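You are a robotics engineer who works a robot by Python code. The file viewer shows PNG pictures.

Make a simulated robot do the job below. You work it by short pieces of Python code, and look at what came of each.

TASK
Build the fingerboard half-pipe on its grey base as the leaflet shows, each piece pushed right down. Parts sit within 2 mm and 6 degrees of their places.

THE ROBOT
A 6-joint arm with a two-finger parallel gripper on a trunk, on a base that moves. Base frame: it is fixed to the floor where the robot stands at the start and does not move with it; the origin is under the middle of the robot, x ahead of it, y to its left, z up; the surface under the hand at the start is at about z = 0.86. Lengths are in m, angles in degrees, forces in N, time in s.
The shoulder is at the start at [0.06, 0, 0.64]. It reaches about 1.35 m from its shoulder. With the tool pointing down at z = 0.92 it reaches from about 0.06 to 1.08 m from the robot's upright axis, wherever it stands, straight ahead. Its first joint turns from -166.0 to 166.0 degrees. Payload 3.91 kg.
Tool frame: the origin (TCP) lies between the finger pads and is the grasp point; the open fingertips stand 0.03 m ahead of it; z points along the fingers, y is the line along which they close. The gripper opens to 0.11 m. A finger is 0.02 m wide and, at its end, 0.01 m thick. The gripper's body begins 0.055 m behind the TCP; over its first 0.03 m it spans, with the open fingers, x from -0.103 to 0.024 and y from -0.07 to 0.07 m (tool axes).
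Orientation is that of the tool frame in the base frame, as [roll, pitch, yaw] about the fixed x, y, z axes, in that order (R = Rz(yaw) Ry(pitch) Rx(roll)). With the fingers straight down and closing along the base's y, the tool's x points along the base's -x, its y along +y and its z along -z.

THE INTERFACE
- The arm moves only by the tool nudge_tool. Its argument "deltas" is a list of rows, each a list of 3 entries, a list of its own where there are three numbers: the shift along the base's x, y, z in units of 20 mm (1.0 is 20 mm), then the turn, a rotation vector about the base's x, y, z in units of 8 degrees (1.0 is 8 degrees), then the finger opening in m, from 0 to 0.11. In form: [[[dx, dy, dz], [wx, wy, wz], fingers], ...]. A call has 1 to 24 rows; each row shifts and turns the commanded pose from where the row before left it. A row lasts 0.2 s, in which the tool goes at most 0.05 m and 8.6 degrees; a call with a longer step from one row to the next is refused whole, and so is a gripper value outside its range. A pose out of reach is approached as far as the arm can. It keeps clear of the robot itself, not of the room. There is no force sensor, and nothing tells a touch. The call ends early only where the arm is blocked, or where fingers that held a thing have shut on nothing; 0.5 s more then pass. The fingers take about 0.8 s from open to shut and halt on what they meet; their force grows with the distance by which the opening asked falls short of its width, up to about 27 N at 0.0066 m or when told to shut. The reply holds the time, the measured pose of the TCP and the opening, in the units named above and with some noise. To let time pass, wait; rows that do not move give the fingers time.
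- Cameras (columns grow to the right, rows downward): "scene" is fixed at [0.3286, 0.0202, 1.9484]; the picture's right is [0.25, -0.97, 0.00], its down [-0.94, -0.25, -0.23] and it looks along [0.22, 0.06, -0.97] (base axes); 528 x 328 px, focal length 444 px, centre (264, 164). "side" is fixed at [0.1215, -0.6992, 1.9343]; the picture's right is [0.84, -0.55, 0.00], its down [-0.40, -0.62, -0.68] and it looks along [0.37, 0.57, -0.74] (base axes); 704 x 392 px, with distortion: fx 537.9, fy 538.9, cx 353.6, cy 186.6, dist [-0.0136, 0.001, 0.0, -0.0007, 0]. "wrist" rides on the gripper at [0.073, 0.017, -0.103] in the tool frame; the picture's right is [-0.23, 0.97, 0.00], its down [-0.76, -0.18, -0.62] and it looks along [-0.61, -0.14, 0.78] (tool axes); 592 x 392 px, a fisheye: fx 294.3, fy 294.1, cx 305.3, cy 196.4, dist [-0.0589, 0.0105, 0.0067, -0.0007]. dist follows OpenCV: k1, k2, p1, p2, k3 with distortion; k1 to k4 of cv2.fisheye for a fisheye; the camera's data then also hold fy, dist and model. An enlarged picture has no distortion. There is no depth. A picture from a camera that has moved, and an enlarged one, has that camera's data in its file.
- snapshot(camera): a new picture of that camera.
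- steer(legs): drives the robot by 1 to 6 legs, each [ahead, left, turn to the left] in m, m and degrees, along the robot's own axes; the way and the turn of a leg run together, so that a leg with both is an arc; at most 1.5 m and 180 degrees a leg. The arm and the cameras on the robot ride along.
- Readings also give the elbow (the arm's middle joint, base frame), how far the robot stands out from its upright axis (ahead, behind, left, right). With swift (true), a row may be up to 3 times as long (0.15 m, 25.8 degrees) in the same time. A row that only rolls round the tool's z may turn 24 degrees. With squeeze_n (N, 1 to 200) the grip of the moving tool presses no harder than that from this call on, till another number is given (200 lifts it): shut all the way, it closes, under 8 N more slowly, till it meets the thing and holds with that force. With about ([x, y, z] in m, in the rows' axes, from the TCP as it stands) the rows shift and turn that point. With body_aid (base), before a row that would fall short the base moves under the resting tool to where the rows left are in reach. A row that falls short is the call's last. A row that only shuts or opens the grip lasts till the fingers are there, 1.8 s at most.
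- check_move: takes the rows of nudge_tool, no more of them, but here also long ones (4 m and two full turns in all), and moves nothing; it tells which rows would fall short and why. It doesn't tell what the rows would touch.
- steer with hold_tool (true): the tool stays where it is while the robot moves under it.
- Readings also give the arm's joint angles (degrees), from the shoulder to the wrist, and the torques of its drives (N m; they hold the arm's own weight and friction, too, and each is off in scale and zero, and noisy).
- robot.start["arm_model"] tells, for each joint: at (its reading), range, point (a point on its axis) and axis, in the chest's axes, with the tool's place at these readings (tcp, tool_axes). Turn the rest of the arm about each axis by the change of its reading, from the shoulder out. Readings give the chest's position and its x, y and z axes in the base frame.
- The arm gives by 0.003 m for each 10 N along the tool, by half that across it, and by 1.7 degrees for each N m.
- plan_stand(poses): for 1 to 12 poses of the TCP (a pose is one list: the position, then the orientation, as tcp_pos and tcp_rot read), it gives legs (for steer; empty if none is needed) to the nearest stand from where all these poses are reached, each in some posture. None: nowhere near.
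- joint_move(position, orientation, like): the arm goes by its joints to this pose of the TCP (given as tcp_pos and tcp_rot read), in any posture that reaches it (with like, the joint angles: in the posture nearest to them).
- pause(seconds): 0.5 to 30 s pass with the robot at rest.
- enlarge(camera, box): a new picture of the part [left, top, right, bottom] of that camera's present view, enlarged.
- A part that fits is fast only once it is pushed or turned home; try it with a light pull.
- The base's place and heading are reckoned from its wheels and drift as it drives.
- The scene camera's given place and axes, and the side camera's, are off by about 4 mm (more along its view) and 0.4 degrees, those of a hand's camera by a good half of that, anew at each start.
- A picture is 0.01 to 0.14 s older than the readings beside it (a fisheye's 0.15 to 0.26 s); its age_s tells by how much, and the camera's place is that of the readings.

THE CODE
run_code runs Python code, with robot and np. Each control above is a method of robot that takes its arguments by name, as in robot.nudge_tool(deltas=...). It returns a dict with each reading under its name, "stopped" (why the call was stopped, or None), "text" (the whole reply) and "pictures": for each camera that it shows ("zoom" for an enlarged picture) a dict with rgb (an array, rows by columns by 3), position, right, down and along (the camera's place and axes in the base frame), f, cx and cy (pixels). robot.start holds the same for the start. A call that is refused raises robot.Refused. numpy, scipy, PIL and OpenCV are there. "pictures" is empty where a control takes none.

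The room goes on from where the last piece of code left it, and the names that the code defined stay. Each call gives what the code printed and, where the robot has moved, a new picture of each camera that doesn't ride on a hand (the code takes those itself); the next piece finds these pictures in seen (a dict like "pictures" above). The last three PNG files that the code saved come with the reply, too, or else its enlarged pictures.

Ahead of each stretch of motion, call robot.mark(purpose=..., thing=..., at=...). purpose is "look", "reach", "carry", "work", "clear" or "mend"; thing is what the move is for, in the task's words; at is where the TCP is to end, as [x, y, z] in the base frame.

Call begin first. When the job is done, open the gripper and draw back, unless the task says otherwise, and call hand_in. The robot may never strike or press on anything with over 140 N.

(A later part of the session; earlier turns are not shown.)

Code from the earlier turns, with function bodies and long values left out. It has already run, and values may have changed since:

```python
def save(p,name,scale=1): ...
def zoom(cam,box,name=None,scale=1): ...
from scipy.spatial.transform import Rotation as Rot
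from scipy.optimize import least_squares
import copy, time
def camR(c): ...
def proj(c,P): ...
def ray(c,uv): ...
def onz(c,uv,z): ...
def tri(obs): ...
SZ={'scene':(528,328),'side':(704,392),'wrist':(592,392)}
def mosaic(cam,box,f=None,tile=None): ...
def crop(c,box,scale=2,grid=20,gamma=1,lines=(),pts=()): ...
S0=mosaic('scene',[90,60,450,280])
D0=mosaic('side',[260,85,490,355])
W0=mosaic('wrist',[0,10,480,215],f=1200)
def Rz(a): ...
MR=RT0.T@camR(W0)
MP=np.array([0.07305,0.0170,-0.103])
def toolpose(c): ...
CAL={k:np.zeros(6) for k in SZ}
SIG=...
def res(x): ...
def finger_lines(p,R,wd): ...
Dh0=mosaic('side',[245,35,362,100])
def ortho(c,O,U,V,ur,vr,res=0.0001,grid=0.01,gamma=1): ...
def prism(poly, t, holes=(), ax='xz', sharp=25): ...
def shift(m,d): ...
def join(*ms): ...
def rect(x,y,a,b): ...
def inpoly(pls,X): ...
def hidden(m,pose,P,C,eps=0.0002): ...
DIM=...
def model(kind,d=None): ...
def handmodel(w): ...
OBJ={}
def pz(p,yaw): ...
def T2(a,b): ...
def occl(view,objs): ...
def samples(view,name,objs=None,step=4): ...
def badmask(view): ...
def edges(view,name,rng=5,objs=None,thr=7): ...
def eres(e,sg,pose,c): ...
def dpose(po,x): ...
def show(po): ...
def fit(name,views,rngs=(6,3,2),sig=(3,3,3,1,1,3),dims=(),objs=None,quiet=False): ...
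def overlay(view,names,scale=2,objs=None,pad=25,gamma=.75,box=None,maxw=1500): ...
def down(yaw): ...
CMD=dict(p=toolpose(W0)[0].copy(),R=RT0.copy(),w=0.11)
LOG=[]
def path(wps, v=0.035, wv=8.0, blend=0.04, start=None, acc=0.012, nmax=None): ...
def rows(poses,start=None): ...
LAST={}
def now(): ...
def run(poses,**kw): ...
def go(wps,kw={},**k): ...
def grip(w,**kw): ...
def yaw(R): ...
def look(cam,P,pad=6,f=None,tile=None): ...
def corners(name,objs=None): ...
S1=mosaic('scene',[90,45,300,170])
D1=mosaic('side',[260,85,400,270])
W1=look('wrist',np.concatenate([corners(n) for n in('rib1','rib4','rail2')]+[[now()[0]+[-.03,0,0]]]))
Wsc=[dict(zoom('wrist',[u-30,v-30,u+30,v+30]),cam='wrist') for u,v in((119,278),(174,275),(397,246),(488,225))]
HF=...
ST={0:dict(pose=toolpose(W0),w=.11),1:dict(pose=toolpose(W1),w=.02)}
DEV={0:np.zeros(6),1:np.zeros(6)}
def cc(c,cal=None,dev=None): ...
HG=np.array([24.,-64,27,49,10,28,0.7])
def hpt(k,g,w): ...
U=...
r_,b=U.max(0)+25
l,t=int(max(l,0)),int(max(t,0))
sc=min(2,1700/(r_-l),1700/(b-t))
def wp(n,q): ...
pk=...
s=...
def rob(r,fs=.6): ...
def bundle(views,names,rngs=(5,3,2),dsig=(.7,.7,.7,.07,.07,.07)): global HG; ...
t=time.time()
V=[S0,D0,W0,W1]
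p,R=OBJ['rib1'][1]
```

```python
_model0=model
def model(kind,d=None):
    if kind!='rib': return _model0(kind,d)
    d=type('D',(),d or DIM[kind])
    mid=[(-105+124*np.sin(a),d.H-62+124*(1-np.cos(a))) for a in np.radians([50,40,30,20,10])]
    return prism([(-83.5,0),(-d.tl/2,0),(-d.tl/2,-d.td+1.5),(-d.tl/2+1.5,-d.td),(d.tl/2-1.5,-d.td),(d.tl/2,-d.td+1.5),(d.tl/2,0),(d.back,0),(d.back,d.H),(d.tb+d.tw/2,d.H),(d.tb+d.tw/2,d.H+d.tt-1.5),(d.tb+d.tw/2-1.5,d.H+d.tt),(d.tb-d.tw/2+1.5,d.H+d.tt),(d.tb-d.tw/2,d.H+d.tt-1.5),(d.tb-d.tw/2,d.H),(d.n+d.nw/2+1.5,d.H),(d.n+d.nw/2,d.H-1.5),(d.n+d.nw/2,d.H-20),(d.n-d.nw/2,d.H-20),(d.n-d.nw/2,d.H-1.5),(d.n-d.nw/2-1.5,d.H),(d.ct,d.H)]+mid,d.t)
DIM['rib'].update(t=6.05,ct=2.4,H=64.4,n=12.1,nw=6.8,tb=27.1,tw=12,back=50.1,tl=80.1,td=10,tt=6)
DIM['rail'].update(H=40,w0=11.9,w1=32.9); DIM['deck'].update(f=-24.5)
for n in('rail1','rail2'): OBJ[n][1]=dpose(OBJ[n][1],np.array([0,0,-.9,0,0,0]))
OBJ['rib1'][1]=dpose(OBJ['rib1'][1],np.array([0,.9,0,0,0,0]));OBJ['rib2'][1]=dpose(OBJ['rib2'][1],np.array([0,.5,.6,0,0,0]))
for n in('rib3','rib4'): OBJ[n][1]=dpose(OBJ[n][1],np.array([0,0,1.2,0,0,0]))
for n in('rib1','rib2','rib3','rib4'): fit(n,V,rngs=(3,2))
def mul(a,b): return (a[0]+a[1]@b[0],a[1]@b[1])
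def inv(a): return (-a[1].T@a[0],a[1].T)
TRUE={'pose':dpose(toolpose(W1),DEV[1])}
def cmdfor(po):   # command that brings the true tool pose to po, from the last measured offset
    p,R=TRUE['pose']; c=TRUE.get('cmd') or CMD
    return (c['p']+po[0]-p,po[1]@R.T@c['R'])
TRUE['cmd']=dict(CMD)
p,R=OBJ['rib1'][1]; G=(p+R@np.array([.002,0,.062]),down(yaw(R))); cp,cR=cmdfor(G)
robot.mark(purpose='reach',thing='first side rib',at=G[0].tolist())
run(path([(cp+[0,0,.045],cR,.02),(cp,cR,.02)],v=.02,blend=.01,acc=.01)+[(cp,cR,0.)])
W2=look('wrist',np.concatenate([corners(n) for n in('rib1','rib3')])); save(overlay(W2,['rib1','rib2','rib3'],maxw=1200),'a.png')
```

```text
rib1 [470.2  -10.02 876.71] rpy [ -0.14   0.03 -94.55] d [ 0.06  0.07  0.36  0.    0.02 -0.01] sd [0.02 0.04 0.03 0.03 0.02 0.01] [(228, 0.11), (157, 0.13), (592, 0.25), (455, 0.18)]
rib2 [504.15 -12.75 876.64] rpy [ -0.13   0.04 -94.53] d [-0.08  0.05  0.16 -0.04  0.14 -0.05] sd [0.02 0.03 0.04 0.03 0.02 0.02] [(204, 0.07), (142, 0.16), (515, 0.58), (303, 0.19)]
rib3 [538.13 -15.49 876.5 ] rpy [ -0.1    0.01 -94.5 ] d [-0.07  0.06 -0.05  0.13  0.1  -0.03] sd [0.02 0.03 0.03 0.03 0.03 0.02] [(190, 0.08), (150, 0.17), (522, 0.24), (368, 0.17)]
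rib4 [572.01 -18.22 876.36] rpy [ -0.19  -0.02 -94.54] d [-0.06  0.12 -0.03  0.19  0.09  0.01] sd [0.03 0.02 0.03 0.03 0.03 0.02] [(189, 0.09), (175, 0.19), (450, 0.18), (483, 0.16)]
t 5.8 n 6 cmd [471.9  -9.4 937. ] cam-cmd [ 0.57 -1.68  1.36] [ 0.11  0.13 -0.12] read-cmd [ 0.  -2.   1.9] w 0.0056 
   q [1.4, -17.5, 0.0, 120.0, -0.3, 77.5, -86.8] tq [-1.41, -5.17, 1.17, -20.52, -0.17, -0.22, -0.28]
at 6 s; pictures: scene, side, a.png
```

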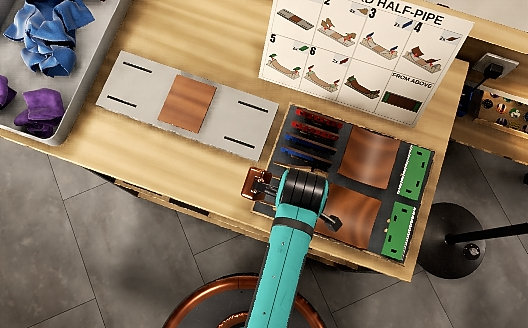

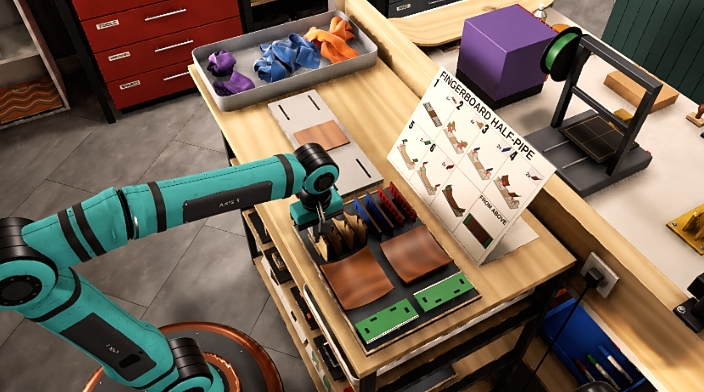

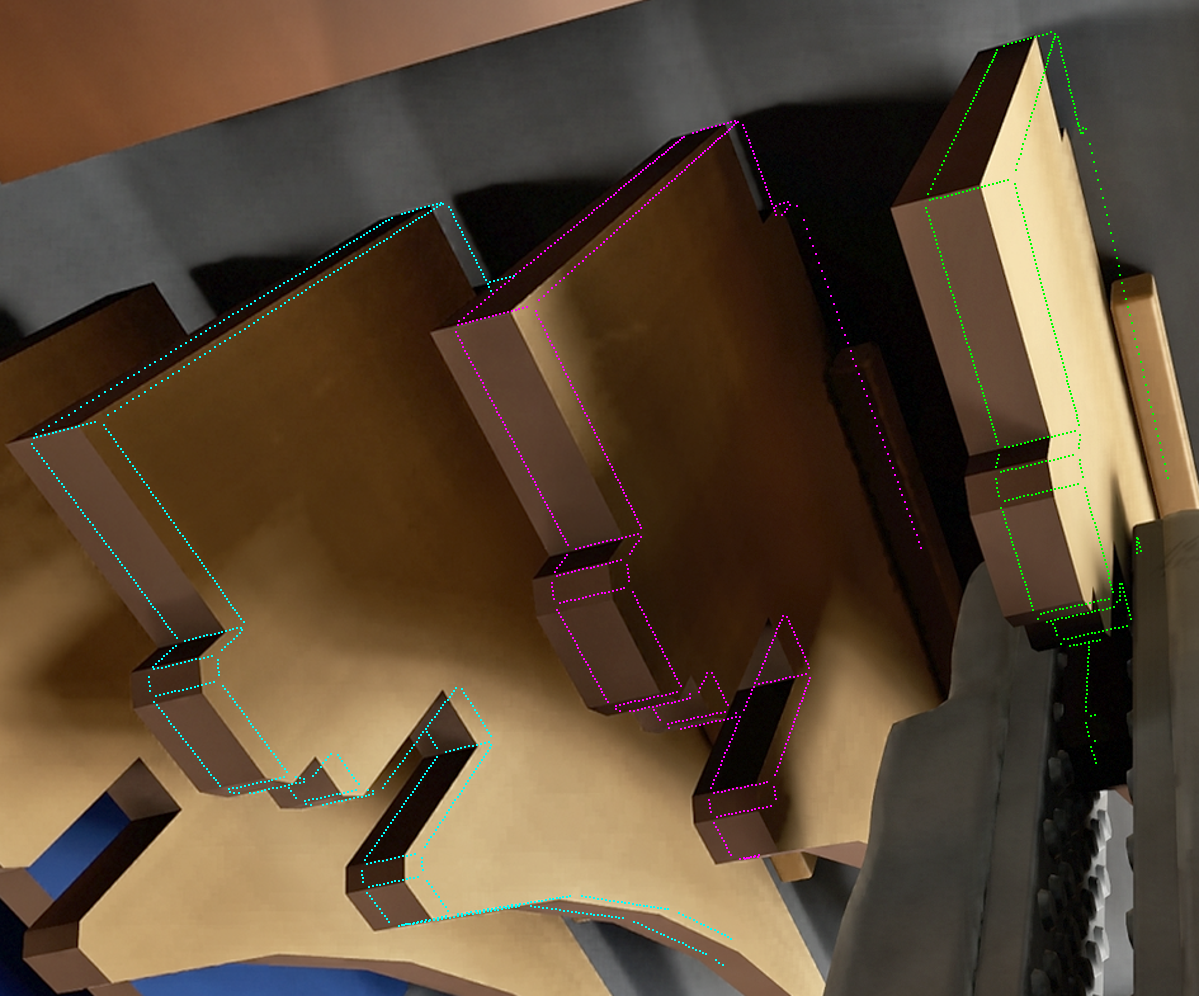

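```python
def pred():
    p,R=TRUE['pose']; c=TRUE['cmd']; return (CMD['p']+p-c['p'],R@c['R'].T@CMD['R'])
def cmdfor(po):
    p,R=TRUE['pose']; c=TRUE['cmd']; return (c['p']+po[0]-p,c['R']@R.T@po[1])
def setpose(v,po):
    R=po[1]@MR; v.update(position=po[0]+po[1]@MP,right=R[:,0],down=R[:,1],along=R[:,2]); v['hand']=(po[0],po[1],v['hand'][2]); v.pop('st',None)
HIST=[]; HELD={}
def localize(v,names,rngs=(9,5,3,2),sig=(2,2,2,.25,.25,.25),p0=None,quiet=False):
    p0=p0 or pred(); x=np.zeros(6); sg={n:model(OBJ[n][0])['segs'] for n in names}
    for rg in rngs:
        po=dpose(p0,x); setpose(v,po)
        if HELD: OBJ[HELD['n']][1]=mul(po,HELD['rel'])
        E=[edges(v,n,rg*2) for n in names]; u={k:q for k,q in v.items()}
        def f(x):
            setpose(u,dpose(p0,x)); c=cc(u); return [eres(e,sg[e['name']],OBJ[e['name']][1],c) for e in E]
        s=least_squares(lambda x:np.r_[rob(np.concatenate(f(x))/2,max(.5,rg/4))*.7,x/sig],x); x=s.x
    po=dpose(p0,x); setpose(v,po); TRUE.update(pose=po,cmd=dict(CMD)); HIST.append((dict(CMD),po,LOG[-1]))
    if HELD: OBJ[HELD['n']][1]=mul(po,HELD['rel'])
    if not quiet: print('tool',show(po),'true-cmd',np.round((po[0]-CMD['p'])*1000,2),np.round(np.degrees(Rot.from_matrix(po[1]@CMD['R'].T).as_rotvec()),2),'sd',np.round(np.sqrt(np.diag(np.linalg.inv(s.jac.T@s.jac))),2),[(len(r),round(float(np.median(abs(r))),2)) for r in f(x) if len(r)])
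    return po
def inhand(v,name,**k):
    fit(name,v if isinstance(v,list) else [v],**k); HELD.update(n=name,rel=mul(inv(TRUE['pose']),OBJ[name][1])); print('in hand',show(HELD['rel']))
print('before',np.round((TRUE['pose'][0]-TRUE['cmd']['p'])*1000,2))
localize(W2,['rib2','rib3','rib4']); inhand(W2,'rib1',rngs=(8,4,2))
save(overlay(W2,['rib1','rib2','rib3'],maxw=1000),'a.png')
```

```text
before [-1.69 -2.69  1.71]
tool [470.87 -10.89 938.06] rpy [179.76  -0.15 -94.52] true-cmd [-1.01 -1.53  1.06] [ 0.13  0.28 -0.01] sd [0.04 0.04 0.08 0.03 0.03 0.02] [(459, 0.25), (638, 0.29), (521, 0.28)]
rib1 [470.49 -10.24 877.09] rpy [ -0.36   0.09 -94.45] d [ 0.29 -0.22  0.38  0.07  0.21  0.1 ] sd [0.03 0.03 0.13 0.03 0.02 0.04] [(378, 0.19)]
in hand [-0.78  0.18 60.97] rpy [179.88  -0.24  -0.08]
at 6 s; pictures: a.png
```

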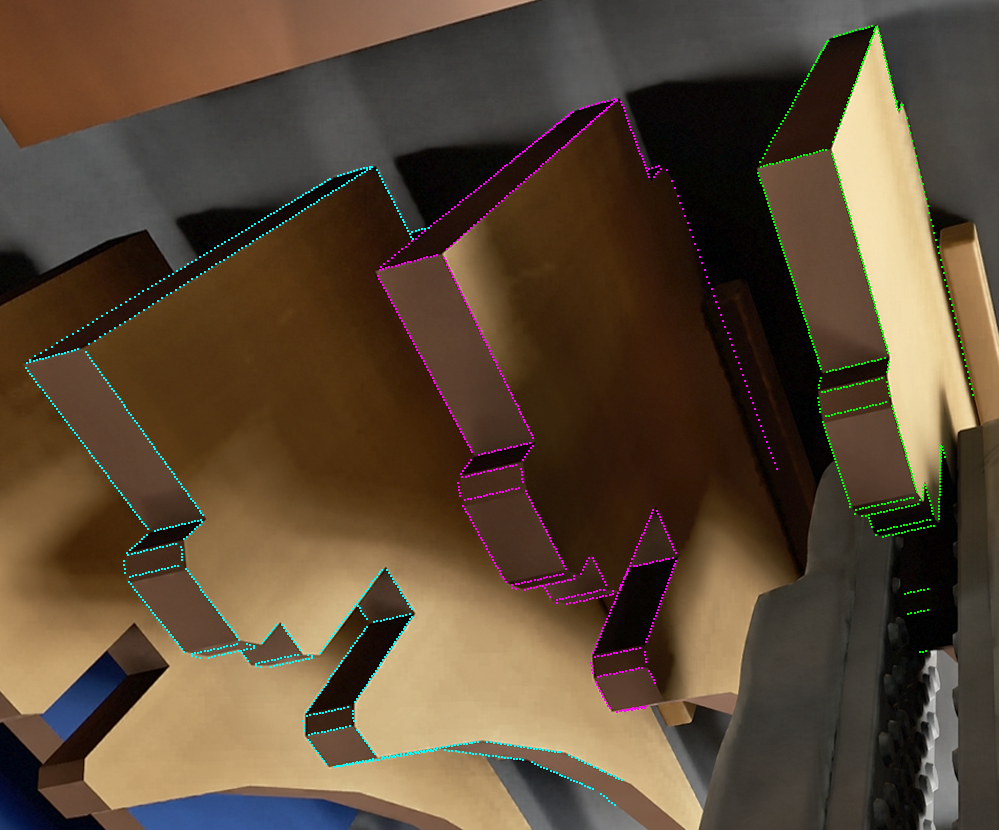

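```python
def slotpose(end,side):  # end -1 right, +1 left; side -1 far, +1 near
    return mul(OBJ['base'][1],pz([end*DIM['base']['su']/1000,side*DIM['base']['sv']/1000,0],0 if end>0 else 180))
def level(po): return (po[0],Rz(yaw(po[1])))
def up(po,h): return (po[0]+[0,0,h],po[1])
def toolfor(po): return mul(po,inv(HELD['rel']))
OBJ['base'][1]=level(OBJ['base'][1])
TG=slotpose(-1,-1); cp,cR=cmdfor(toolfor(up(TG,.020)))
robot.mark(purpose='carry',thing='first side rib',at=toolfor(TG)[0].tolist())
p=CMD['p']
go([(p+[0,0,.11],None,0),(np.r_[cp[:2],p[2]+.11],cR,0),(cp,cR,0)],v=.03,blend=[.05,.05])
def basepts(end): return np.array([mul(OBJ['base'][1],pz([end*a,b,0],0))[0] for a in(.05,.225) for b in(-.085,.085)])
W3=look('wrist',np.concatenate([basepts(-1),corners('r',{'r':['rib',up(TG,.02)]})]))
localize(W3,['base']); inhand(W3,'rib1',rngs=(4,2))
print('rel to target',show(mul(inv(TG),OBJ['rib1'][1])))
D3=look('side',np.concatenate([basepts(-1),corners('rib1')])); D3['hand']=W3['hand']
save(overlay(W3,['rib1','base'],maxw=1400),'a.png');save(overlay(D3,['rib1','base'],maxw=1400),'b.png')
```

```text
t 10.2 n 17 cmd [706.7 152.6 955.6] cam-cmd [-0.35 -0.95  0.91] [ 0.11 -0.2  -0.23] read-cmd [-0.7 -2.4  1.9] w 0.0056 
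   q [-13.3, 6.3, 0.0, 94.6, -0.5, 78.5, -71.5] tq [-0.9, -22.32, 1.78, -20.69, -0.24, -0.19, -0.22]
tool [704.98 151.36 953.61] rpy [-179.96   -0.31  -95.08] true-cmd [-1.75 -1.2  -1.98] [ 0.07  0.36 -0.1 ] sd [0.27 0.2  0.36 0.14 0.18 0.04] [(314, 0.17)]
rib1 [704.92 151.81 892.83] rpy [ -0.01  -0.06 -95.08] d [ 0.03 -0.01  0.19  0.01 -0.07 -0.08] sd [0.02 0.03 0.09 0.03 0.02 0.03] [(395, 0.07)]
in hand [-0.77  0.14 60.78] rpy [179.95  -0.25  -0.  ]
rel to target [-0.18 -0.82 17.15] rpy [-0.01 -0.06 -0.17]
at 10 s; pictures: scene, side, a.png, b.png
```

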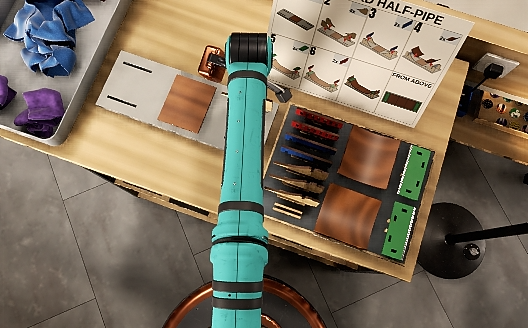

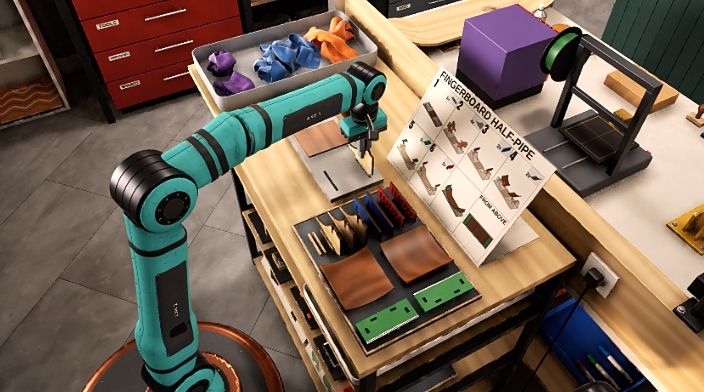

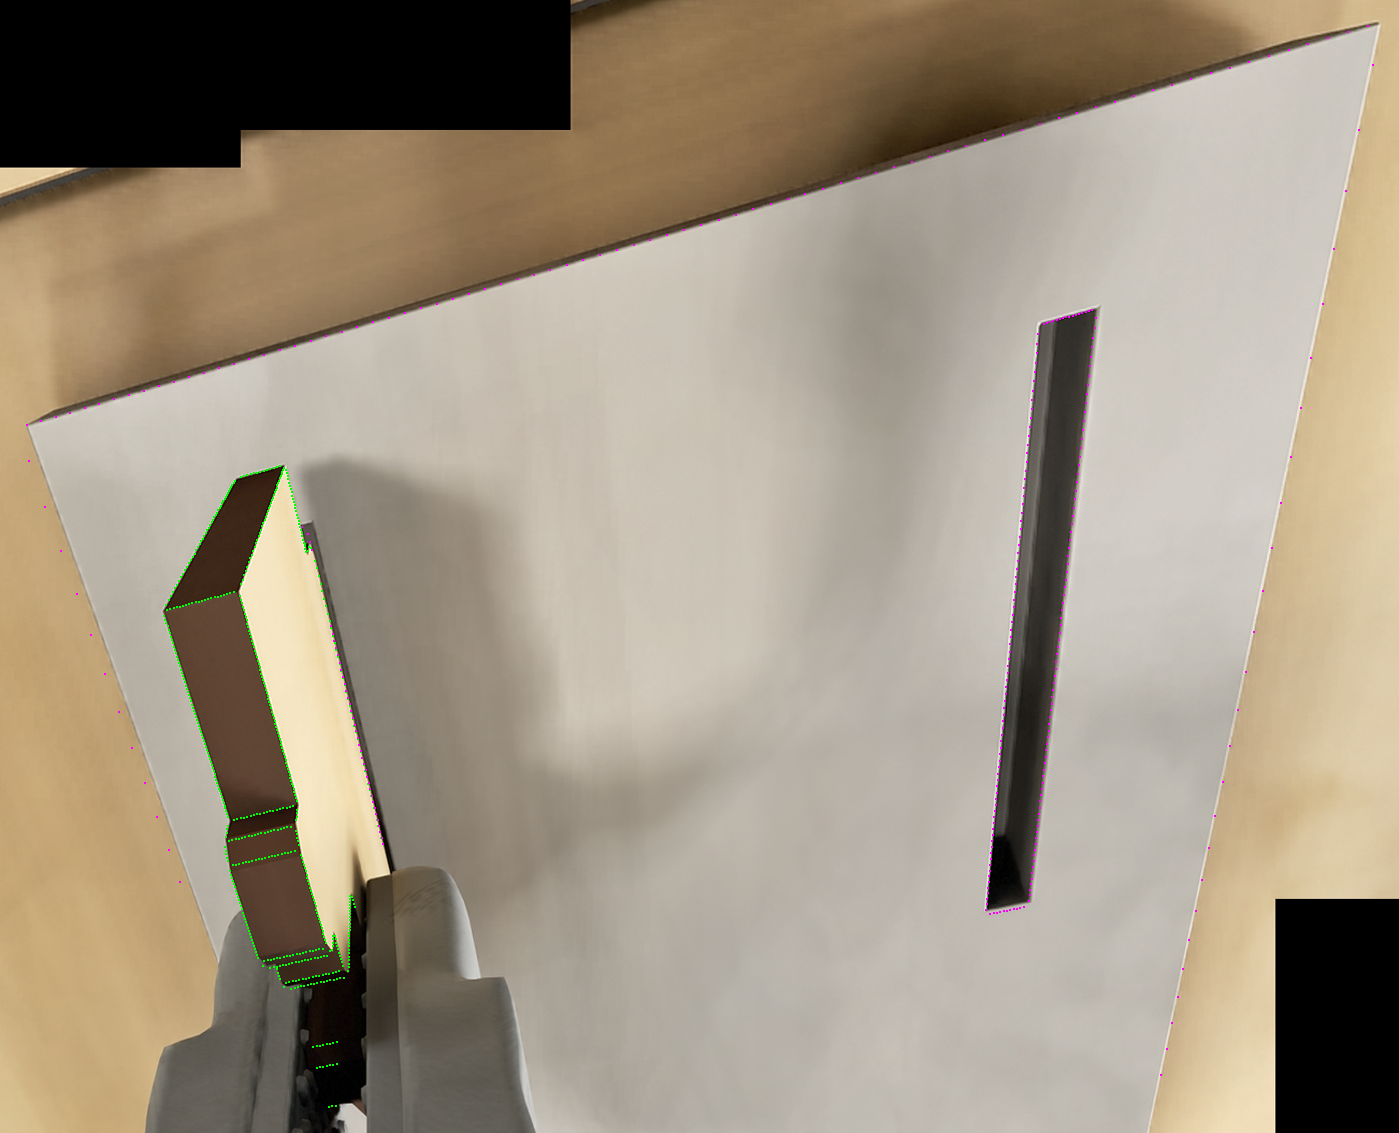

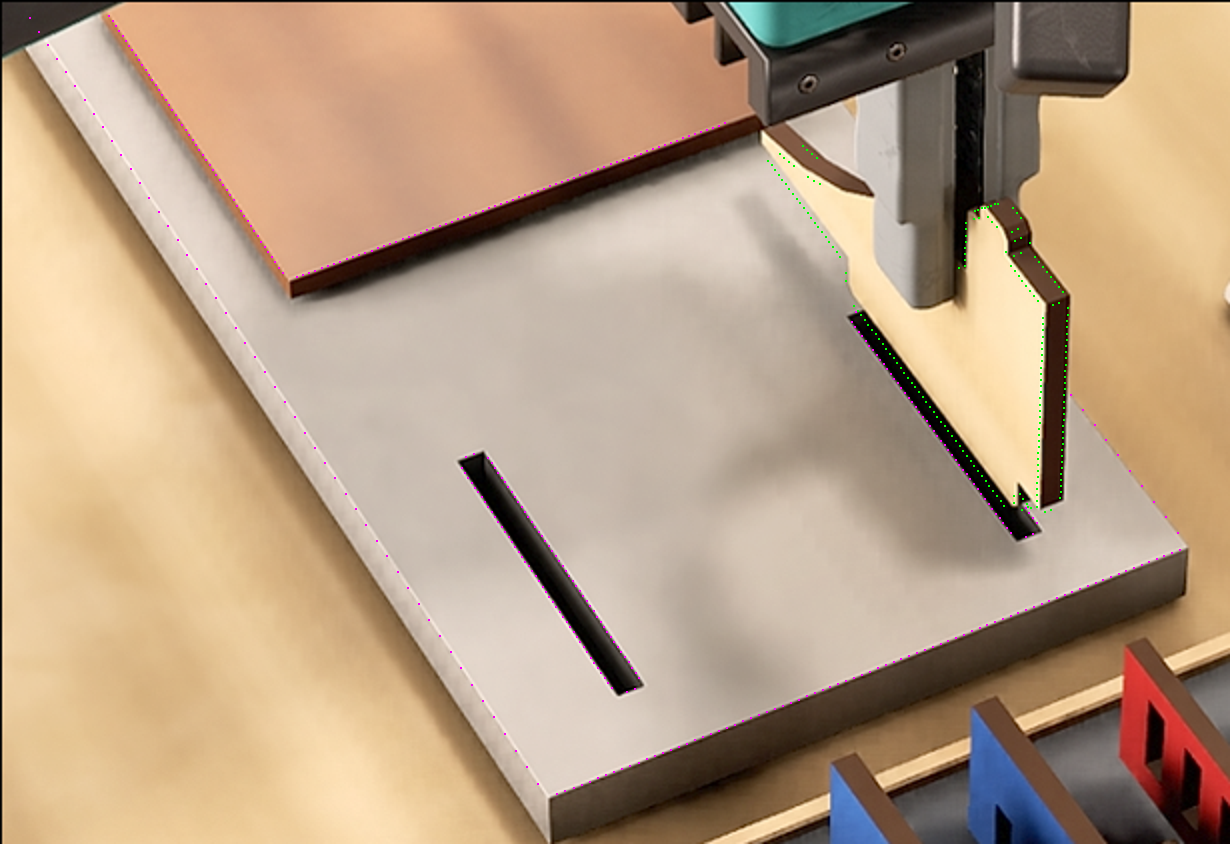

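```python
def samples(view,name,objs=None,step=4):
    objs=objs or OBJ; c=cc(view); kind,(p,R)=objs[name]; sg=model(kind)['segs']@R.T+p; h,w=c['rgb'].shape[:2]
    I=[];T=[]; tt=np.linspace(0,1,101)
    Q=sg[:,None,0]+tt[None,:,None]*(sg[:,None,1]-sg[:,None,0]); U=proj(c,Q.reshape(-1,3)).reshape(len(sg),-1,2)
    IN=((Q-c['position'])@c['along']>0.02)&(U[...,0]>8)&(U[...,1]>8)&(U[...,0]<w-8)&(U[...,1]<h-8)
    for i in range(len(sg)):
        j=np.flatnonzero(IN[i])
        if len(j)<2: continue
        L=np.linalg.norm(U[i,j[-1]]-U[i,j[0]])
        if L<7: continue
        n=int(np.clip((L-6)/step,1,60)); m=3/L; T+=list(tt[j[0]]+(tt[j[-1]]-tt[j[0]])*(m+(1-2*m)*(np.arange(n)+.5)/n)); I+=[i]*n
    I=np.array(I,int);T=np.array(T)
    if not len(I): return I,T,np.zeros((0,2)),np.zeros((0,2))
    P=sg[I,0]+T[:,None]*(sg[I,1]-sg[I,0]); uv=proj(c,P); ok=np.ones(len(I),bool)
    for m,po in occl(view,objs): ok&=~hidden(m,po,P,c['position'])
    I,T,P,uv=I[ok],T[ok],P[ok],uv[ok]
    if not len(I): return I,T,uv,uv
    d=sg[I,1]-sg[I,0]; tg=proj(c,P+1e-4*d/np.linalg.norm(d,axis=1)[:,None])-uv; tg/=np.linalg.norm(tg,axis=1)[:,None]
    return I,T,uv,tg
_hm=handmodel
def handmodel(w): return join(_hm(w),shift(prism(rect(78,18,50,45),50,(),'xy'),[0,0,-115]))
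def guess():
    a=pred(); b=LOG[-1]['pose']; c=np.array(LOG[-1]['r']['tcp_pos']); k=1 if np.linalg.norm(CMD['p']-TRUE['cmd']['p'])>.05 else 2
    return ((k*a[0]+b[0]+c)/(2+k),Rot.from_matrix([a[1],b[1]]).mean().as_matrix())
def localize(v,names,side=(),rngs=(14,8,4,2),sig=(2,2,2,.25,.25,.25),p0=None,quiet=False):
    p0=p0 or guess(); x=np.zeros(6); sg={n:model(OBJ[n][0])['segs'] for n in OBJ}
    for rg in rngs:
        po=dpose(p0,x); setpose(v,po)
        for d in side: d['hand']=v['hand']
        if HELD: OBJ[HELD['n']][1]=mul(po,HELD['rel'])
        E=[edges(v,n,rg*2) for n in names]; u=dict(v); ES=[(edges(d,HELD['n'],max(2,rg//2)),cc(d)) for d in side] if HELD else []
        def f(x):
            q=dpose(p0,x); setpose(u,q); c=cc(u)
            return [eres(e,sg[e['name']],OBJ[e['name']][1],c)/2 for e in E]+[eres(e,sg[e['name']],mul(q,HELD['rel']),c2) for e,c2 in ES]
        s=least_squares(lambda x:np.r_[rob(np.concatenate(f(x)),max(.5,rg/3))*.7,x/sig],x); x=s.x
    po=dpose(p0,x); setpose(v,po); TRUE.update(pose=po,cmd=dict(CMD))
    if HIST and HIST[-1][2] is LOG[-1]: HIST.pop()
    HIST.append((dict(CMD),po,LOG[-1]))
    if HELD: OBJ[HELD['n']][1]=mul(po,HELD['rel'])
    if not quiet: print('tool',show(po),'true-cmd',np.round((po[0]-CMD['p'])*1000,2),np.round(np.degrees(Rot.from_matrix(po[1]@CMD['R'].T).as_rotvec()),2),'sd',np.round(np.sqrt(np.diag(np.linalg.inv(s.jac.T@s.jac))),2),[(len(r),round(float(np.median(abs(r))),2)) for r in f(x) if len(r)])
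    return po
localize(W3,['base']); print('rel to target',show(mul(inv(TG),OBJ['rib1'][1])))
localize(W3,['base'],[D3]); print('rel to target',show(mul(inv(TG),OBJ['rib1'][1])))
save(overlay(W3,['rib1','base'],maxw=1400),'a.png');save(overlay(D3,['rib1'],4,maxw=1400),'b.png')
```

```text
tool [705.59 151.13 955.31] rpy [-179.69   -0.27  -95.15] true-cmd [-1.15 -1.43 -0.28] [ 0.09  0.08 -0.17] sd [2.   2.   2.   0.25 0.25 0.25] []
rel to target [-0.05  0.1  18.84] rpy [ 0.27 -0.01 -0.23]
tool [705.08 151.   955.45] rpy [-179.55   -0.26  -95.09] true-cmd [-1.66 -1.56 -0.14] [ 0.08 -0.05 -0.11] sd [0.8  1.12 1.37 0.19 0.13 0.14] [(142, 0.06)]
rel to target [ 0.12 -0.25 18.99] rpy [ 0.4  -0.   -0.18]
Traceback (most recent call last):
  File "code20", line 45, in <module>
    save(overlay(W3,['rib1','base'],maxw=1400),'a.png');save(overlay(D3,['rib1'],4,maxw=1400),'b.png')
         ~~~~~~~^^^^^^^^^^^^^^^^^^^^^^^^^^^^^^
  File "code11", line 149, in overlay
    l,t=A.min(0)-pad; r_,b=A.max(0)+pad
        ~~~~~^^^
ValueError: zero-size array to reduction operation minimum which has no identity
at 10 s; pictures: none, as the robot has not moved
```

```python
def occl(view,objs):
    oc=[(model(k),po) for k,po in objs.values()]
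    if 'hand' in view: oc.append(((_hm if view['cam']=='wrist' else handmodel)(view['hand'][2]),view['hand'][:2]))
    return oc
localize(W3,['base']); print('rel to target',show(mul(inv(TG),OBJ['rib1'][1])))
localize(W3,['base'],[D3]); print('rel to target',show(mul(inv(TG),OBJ['rib1'][1])))
save(overlay(W3,['rib1','base'],maxw=1400),'a.png');save(overlay(D3,['rib1'],3,maxw=1400),'b.png')
```

```text
tool [704.91 151.28 956.08] rpy [-179.41   -0.32  -95.09] true-cmd [-1.83 -1.28  0.49] [ 0.   -0.19 -0.11] sd [0.26 0.19 0.24 0.12 0.15 0.04] [(263, 0.08)]
rel to target [-0.08 -0.3  19.62] rpy [ 0.54 -0.07 -0.18]
tool [705.14 151.2  955.62] rpy [-179.6    -0.27  -95.09] true-cmd [-1.59 -1.36  0.04] [ 0.07 -0.   -0.11] sd [0.13 0.14 0.15 0.09 0.08 0.04] [(263, 0.14), (142, 0.14)]
rel to target [-0.07 -0.27 19.16] rpy [ 0.35 -0.02 -0.17]
at 10 s; pictures: a.png, b.png
```

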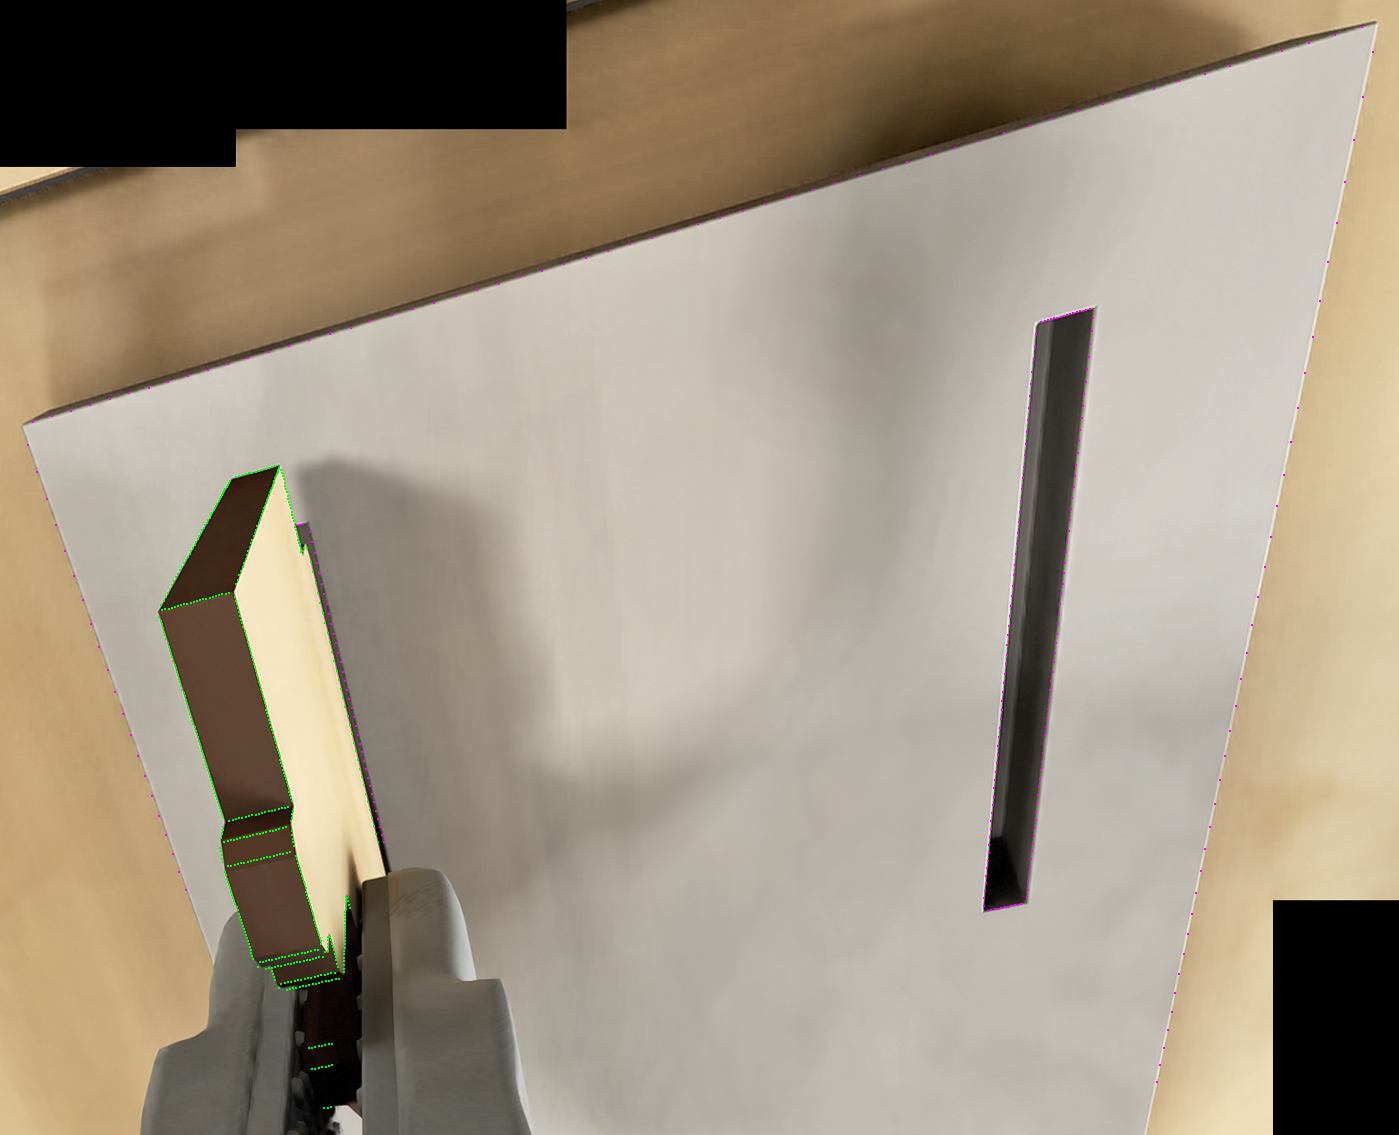

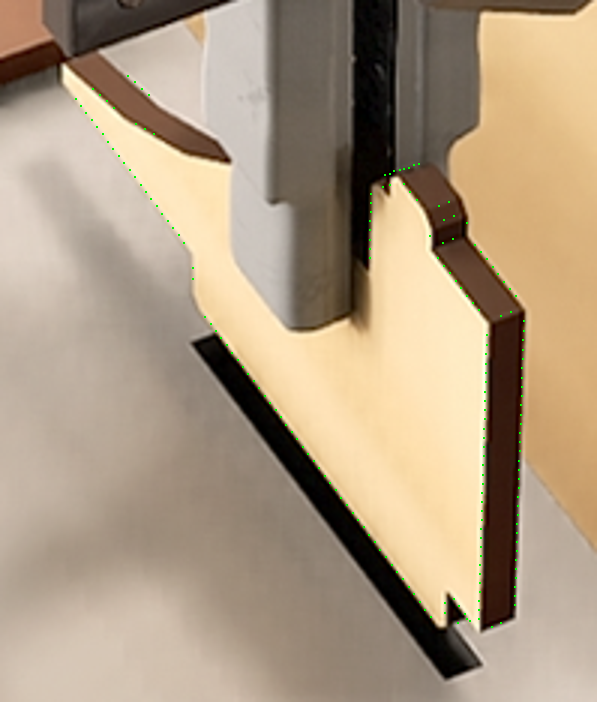

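```python
def insert(TG,over=.002,first=.014,v=.005):
    a=cmdfor(toolfor(up(TG,first))); b=cmdfor(toolfor(up(TG,-over))); w=CMD['w']
    ps=path([(a[0],a[1],w)],v=v,acc=v); ps+=path([(b[0],b[1],w)],v=v,acc=v,start=dict(p=a[0],R=a[1],w=w)); return run(ps)
def measure(TG,stat,pts,side=True,pic=True,hold=True):
    n=HELD['n']; OBJ[n][1]=mul(guess(),HELD['rel'])
    W=look('wrist',np.concatenate([pts,corners(n)])); D=[look('side',corners(n))] if side else []
    localize(W,stat,quiet=True); fit(n,[W],rngs=(8,4,2),sig=(2,2,2,.5,1,1),quiet=True); HELD['rel']=mul(inv(TRUE['pose']),OBJ[n][1])
    print('wrist only',show(mul(inv(TG),OBJ[n][1])))
    localize(W,stat,D,rngs=(6,3,2),p0=TRUE['pose']); print('in hand',show(HELD['rel'])); print('REL',show(mul(inv(TG),OBJ[n][1])))
    if pic:
        a=overlay(W,[n]+stat,maxw=1000)
        if D:
            b=overlay(D[0],[n],3,maxw=700); h=max(len(a),len(b)); a=np.hstack([np.pad(q,((0,h-len(q)),(0,0),(0,0))) for q in(a,b)])
        save(a,'a.png')
    LAST.update(W=W,D=D); return mul(inv(TG),OBJ[n][1])
robot.mark(purpose='work',thing='first side rib, pressed into its slot',at=toolfor(TG)[0].tolist())
insert(TG,over=.003)
measure(TG,['base'],basepts(-1))
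```

```text
t 11.8 n 6 cmd [707.4 152.4 933.4] cam-cmd [-1.44 -2.52  3.11] [0.1  0.21 0.09] read-cmd [-0.9 -2.4  5.1] w 0.0056 
   q [-13.1, 6.9, 0.0, 96.0, -0.3, 77.2, -72.1] tq [-0.8, -21.53, 1.19, -19.49, -0.78, -0.54, -0.32]
wrist only [0.49 0.19 1.57] rpy [-0.   -0.2   0.23]
tool [706.16 150.67 936.97] rpy [179.66  -0.35 -94.67] true-cmd [-1.2  -1.75  3.54] [0.01 0.39 0.13] sd [0.12 0.12 0.19 0.1  0.09 0.04] [(285, 0.15), (105, 0.45)]
in hand [-0.76  0.13 60.78] rpy [179.95  -0.25   0.03]
REL [0.48 0.02 0.51] rpy [-0.39 -0.1   0.21]
at 12 s; pictures: scene, side, a.png
```

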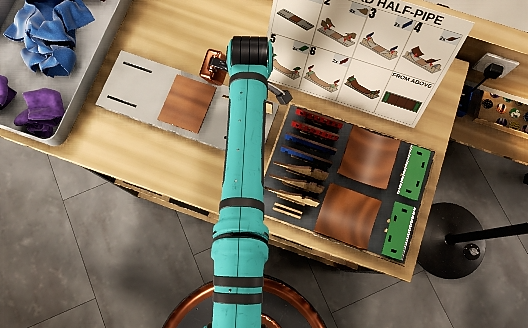

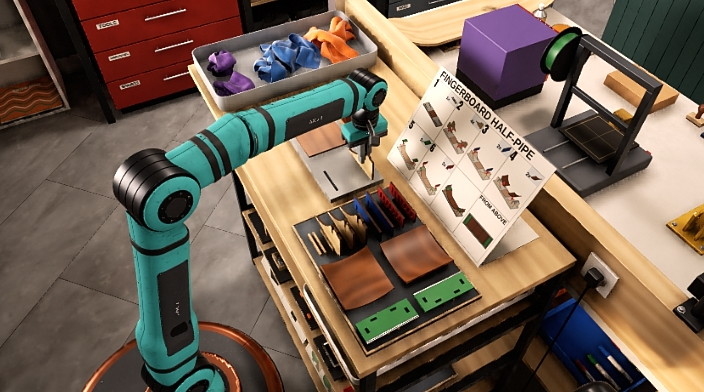

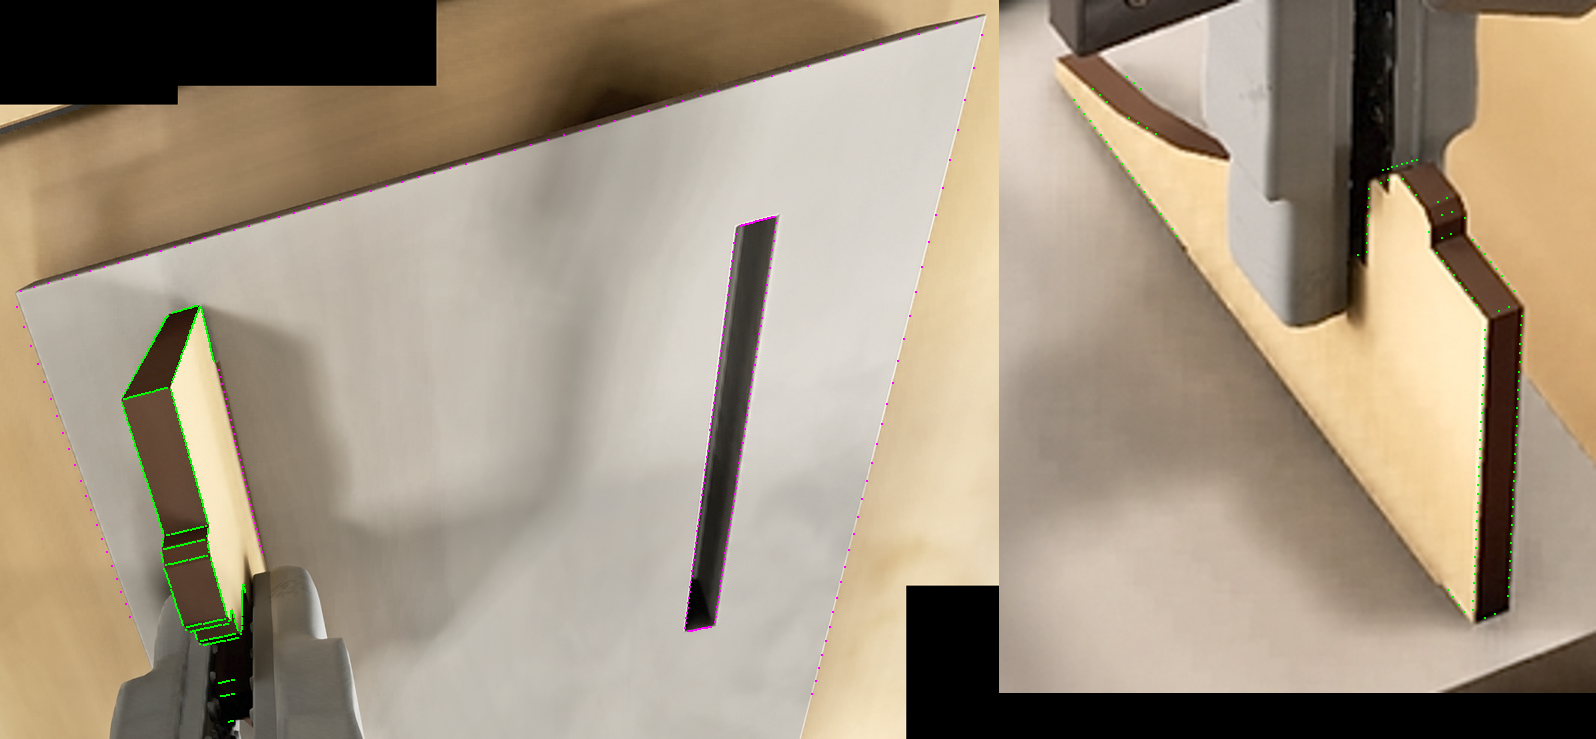

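```python
D4=look('side',corners('base')); o2=copy.deepcopy(OBJ)
fit('base',[D4],objs=o2,sig=(3,3,.01,.01,.01,2)); print(show(OBJ['base'][1]))
fit('rib1',[D4],objs=o2,sig=(.2,.4,3,.5,.5,.3)); print(show(mul(inv(TG),o2['rib1'][1])))
W=look('wrist',np.concatenate([basepts(-1),corners('rib1')])); print(show(now()))
localize(W,['base'],p0=toolfor(TG)); print(show(mul(inv(TG),OBJ['rib1'][1])))
for v in (W,LAST['W']):
    e=edges(v,'base',14); r=eres(e,model('base')['segs'],OBJ['base'][1],cc(v))
    for i in np.unique(e['I']): print(np.round(model('base')['segs'][i,:,:2].ravel()*1000),np.round(r[e['I']==i][::6],1))
save(overlay(W,['base'],maxw=1400),'a.png')
uv=proj(cc(dict(robot.start['pictures']['side'],cam='side')),TG[0])[0]; zoom('side',[uv[0]-25,uv[1]-22,uv[0]+25,uv[1]+14],'b.png',2)
```

```text
base [669.59 315.52 875.68] rpy [ 0.    0.   85.06] d [ 0.03 -0.08 -0.   -0.    0.   -0.02] sd [0.07 0.07 0.01 0.01 0.01 0.03] [(304, 0.13)]
[669.56 315.6  875.68] rpy [ 0.    0.   85.09]
rib1 [705.76 150.93 875.71] rpy [ -0.25  -0.01 -94.66] d [ 0.06 -0.16 -0.48  0.07 -0.14  0.05] sd [0.17 0.29 0.39 0.21 0.16 0.16] [(99, 0.09)]
[0.63 0.1  0.03] rpy [-0.25 -0.01  0.26]
[705.92 149.89 936.54] rpy [179.84  -0.25 -94.71]
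tool [705.88 150.78 938.11] rpy [-179.91   -0.45  -94.66] true-cmd [-1.48 -1.64  4.68] [-0.13 -0.02  0.15] sd [0.2  0.15 0.23 0.11 0.14 0.04] [(285, 0.12)]
[0.49 0.19 1.64] rpy [ 0.04 -0.2   0.22]
[-220.  -80.  220.  -80.] [0.4 0.5 0.5 0.3]
[ 220.   80. -220.   80.] [ 0.1  0.4 -0.   0.2  0.3  0.4]
[-220.   80. -220.  -80.] [-3.4 -0.1 -0.1  0.6  0.6 -0.3  0.2  0.1  0.  -0.7]
[-120.  -47. -201.  -47.] [4.  3.9 3.5 4.3 4.3]
[-201.  -47. -201.  -53.] [-0.]
[-201.   47. -120.   47.] [ 0.1  0.2  0.2  0.1  0.2  0.2  0.1 -0.1 -0.1 -0. ]
[-120.   47. -120.   53.] [-0.4 -0.5]
[-120.   53. -201.   53.] [-0.4  0.2 -2.3 -2.2 -2.5 -2.1 -0.1  0.2 -0.1 -0.1]
[-201.   53. -201.   47.] [-0.4 -0.4 -0.5]
[-220.  -80.  220.  -80.] [4.9 4.6 4.2 3.7]
[ 220.   80. -220.   80.] [-0.6 -0.3 -0.6 -0.2 -0.   0.2]
[-220.   80. -220.  -80.] [-3.   0.1 -0.1  0.7  0.5 -0.5 -0.  -0.1 -0.4 -1.1]
[-120.  -47. -201.  -47.] [2.2 2.2 2.  2.3 2.4]
[-201.   47. -120.   47.] [-0.3 -0.1 -0.1 -0.2 -0.1  0.1 -0.1 -0.2 -0.2 -0.1]
[-120.   47. -120.   53.] [0.5 0.3]
[-120.   53. -201.   53.] [-0.6  0.1 -2.3 -2.  -2.4 -2.1  0.1  0.4  0.1  0.2]
[-201.   53. -201.   47.] [-0.7 -0.8 -0.9]
at 12 s; pictures: a.png, b.png
```

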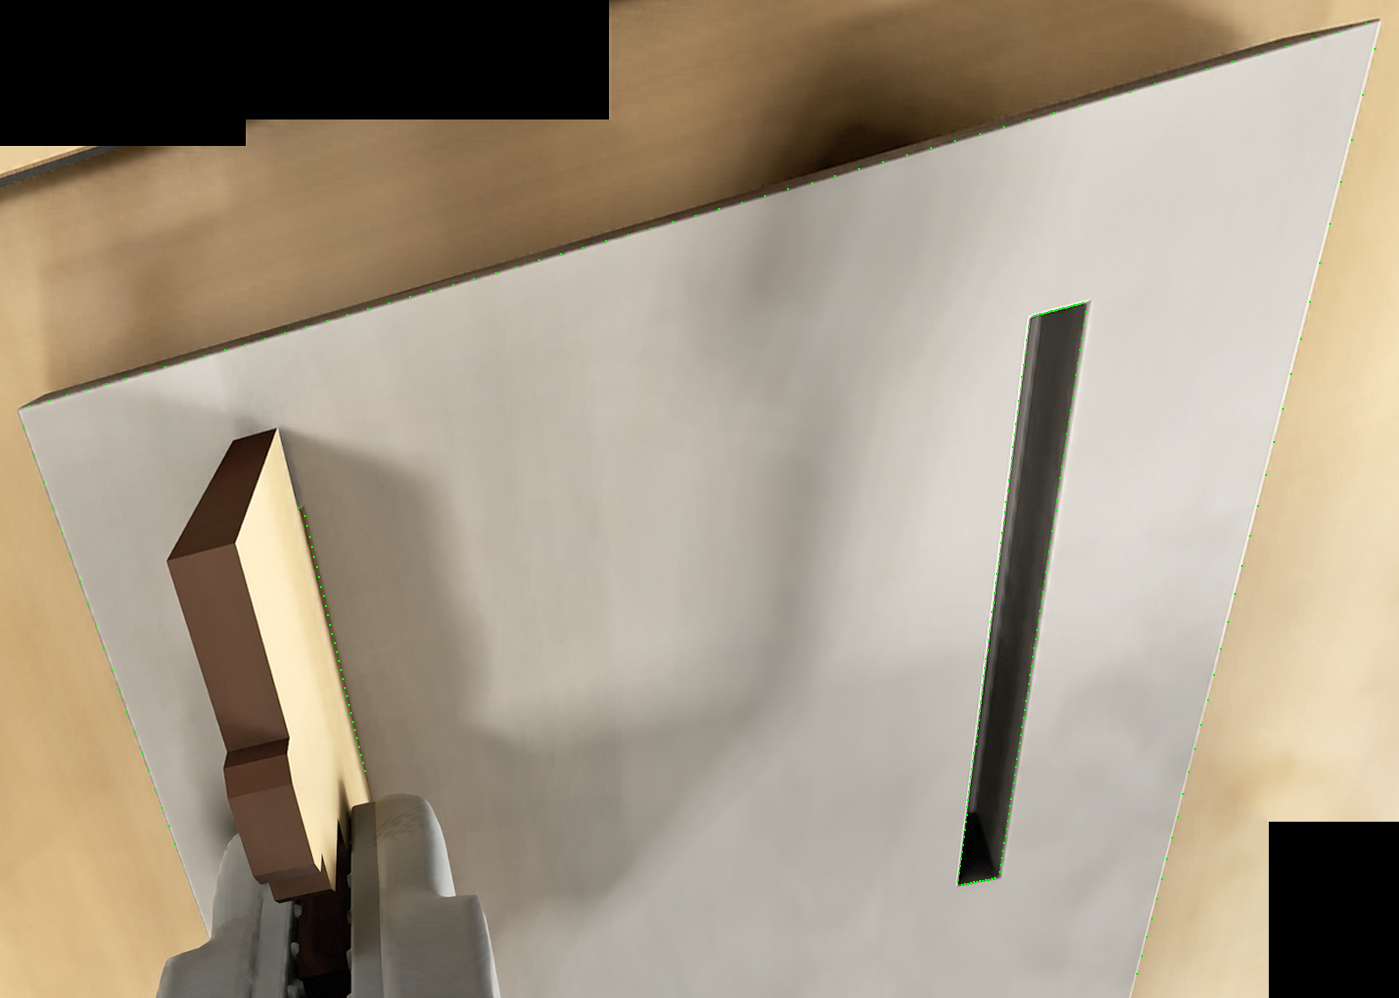

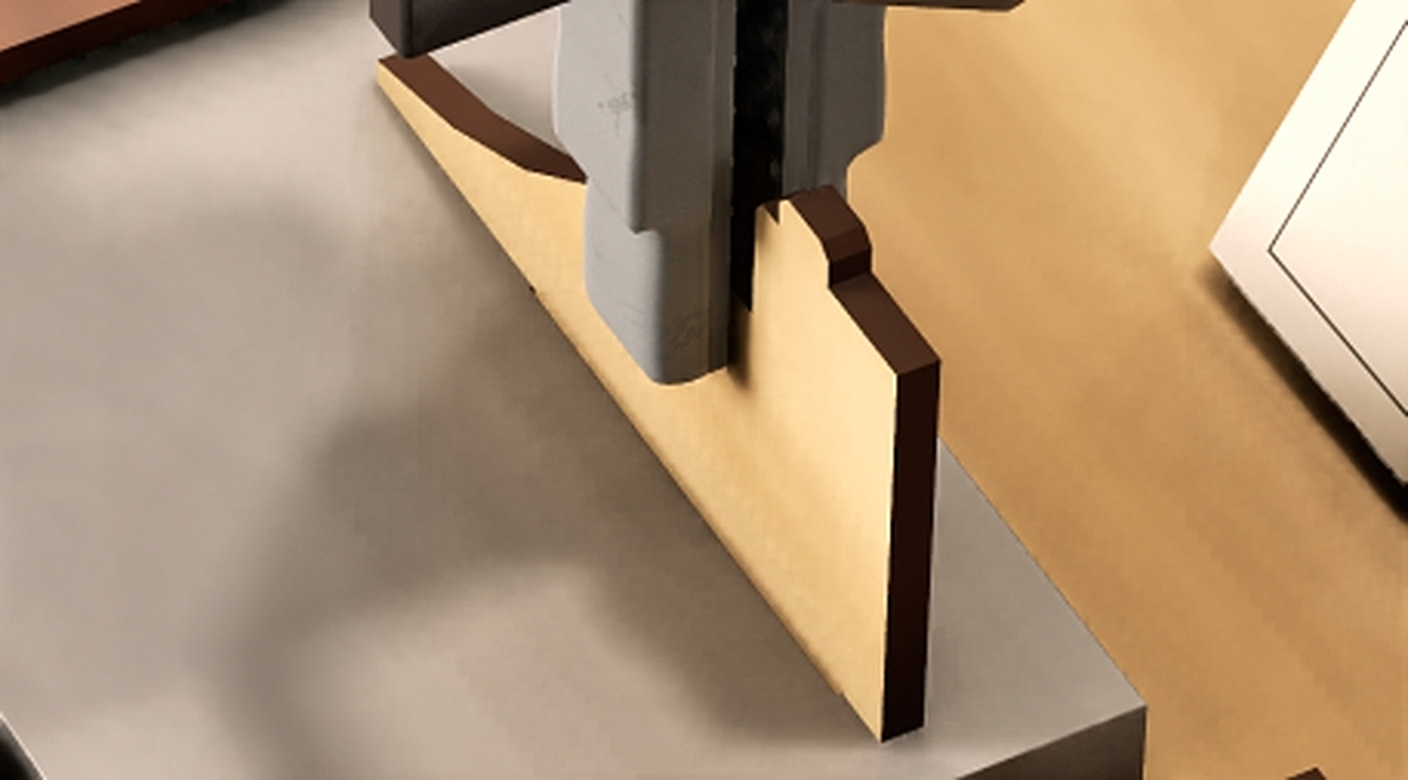

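```python
z0=CMD['p'].copy()
go([(z0-[0,0,.0035],None,0)],v=.002,acc=.002)
measure(TG,['base'],basepts(-1))
o2=copy.deepcopy(OBJ); fit('rib1',LAST['D'],objs=o2,sig=(.2,.4,3,.5,.5,.3)); print(show(mul(inv(TG),o2['rib1'][1])))
```

```text
t 12.6 n 2 cmd [707.4 152.4 929.9] cam-cmd [ 0.21 -2.54  7.32] [ 0.09 -0.1   0.09] read-cmd [-1.2 -2.4  8.5] w 0.0056 
   q [-13.2, 6.9, 0.0, 96.1, -0.3, 76.9, -72.1] tq [-1.21, -16.2, 1.32, -13.03, -0.24, -0.36, -0.32]
wrist only [0.49 0.21 0.44] rpy [ 0.19 -0.01  0.21]
tool [705.89 150.52 936.5 ] rpy [-179.95   -0.23  -94.64] true-cmd [-1.47 -1.9   6.57] [ 0.1  -0.01  0.16] sd [0.11 0.11 0.18 0.09 0.09 0.04] [(284, 0.13), (102, 0.2)]
in hand [-0.79  0.13 60.78] rpy [179.95  -0.28   0.06]
REL [0.48 0.19 0.04] rpy [0.   0.05 0.21]
rib1 [705.87 151.05 875.37] rpy [ -0.03   0.07 -94.63] d [ 0.   -0.02 -0.35  0.03  0.03  0.07] sd [0.18 0.3  0.4  0.21 0.17 0.19] [(84, 0.06)]
[ 0.5   0.19 -0.31] rpy [-0.03  0.07  0.29]
at 13 s; pictures: scene, side, a.png
```

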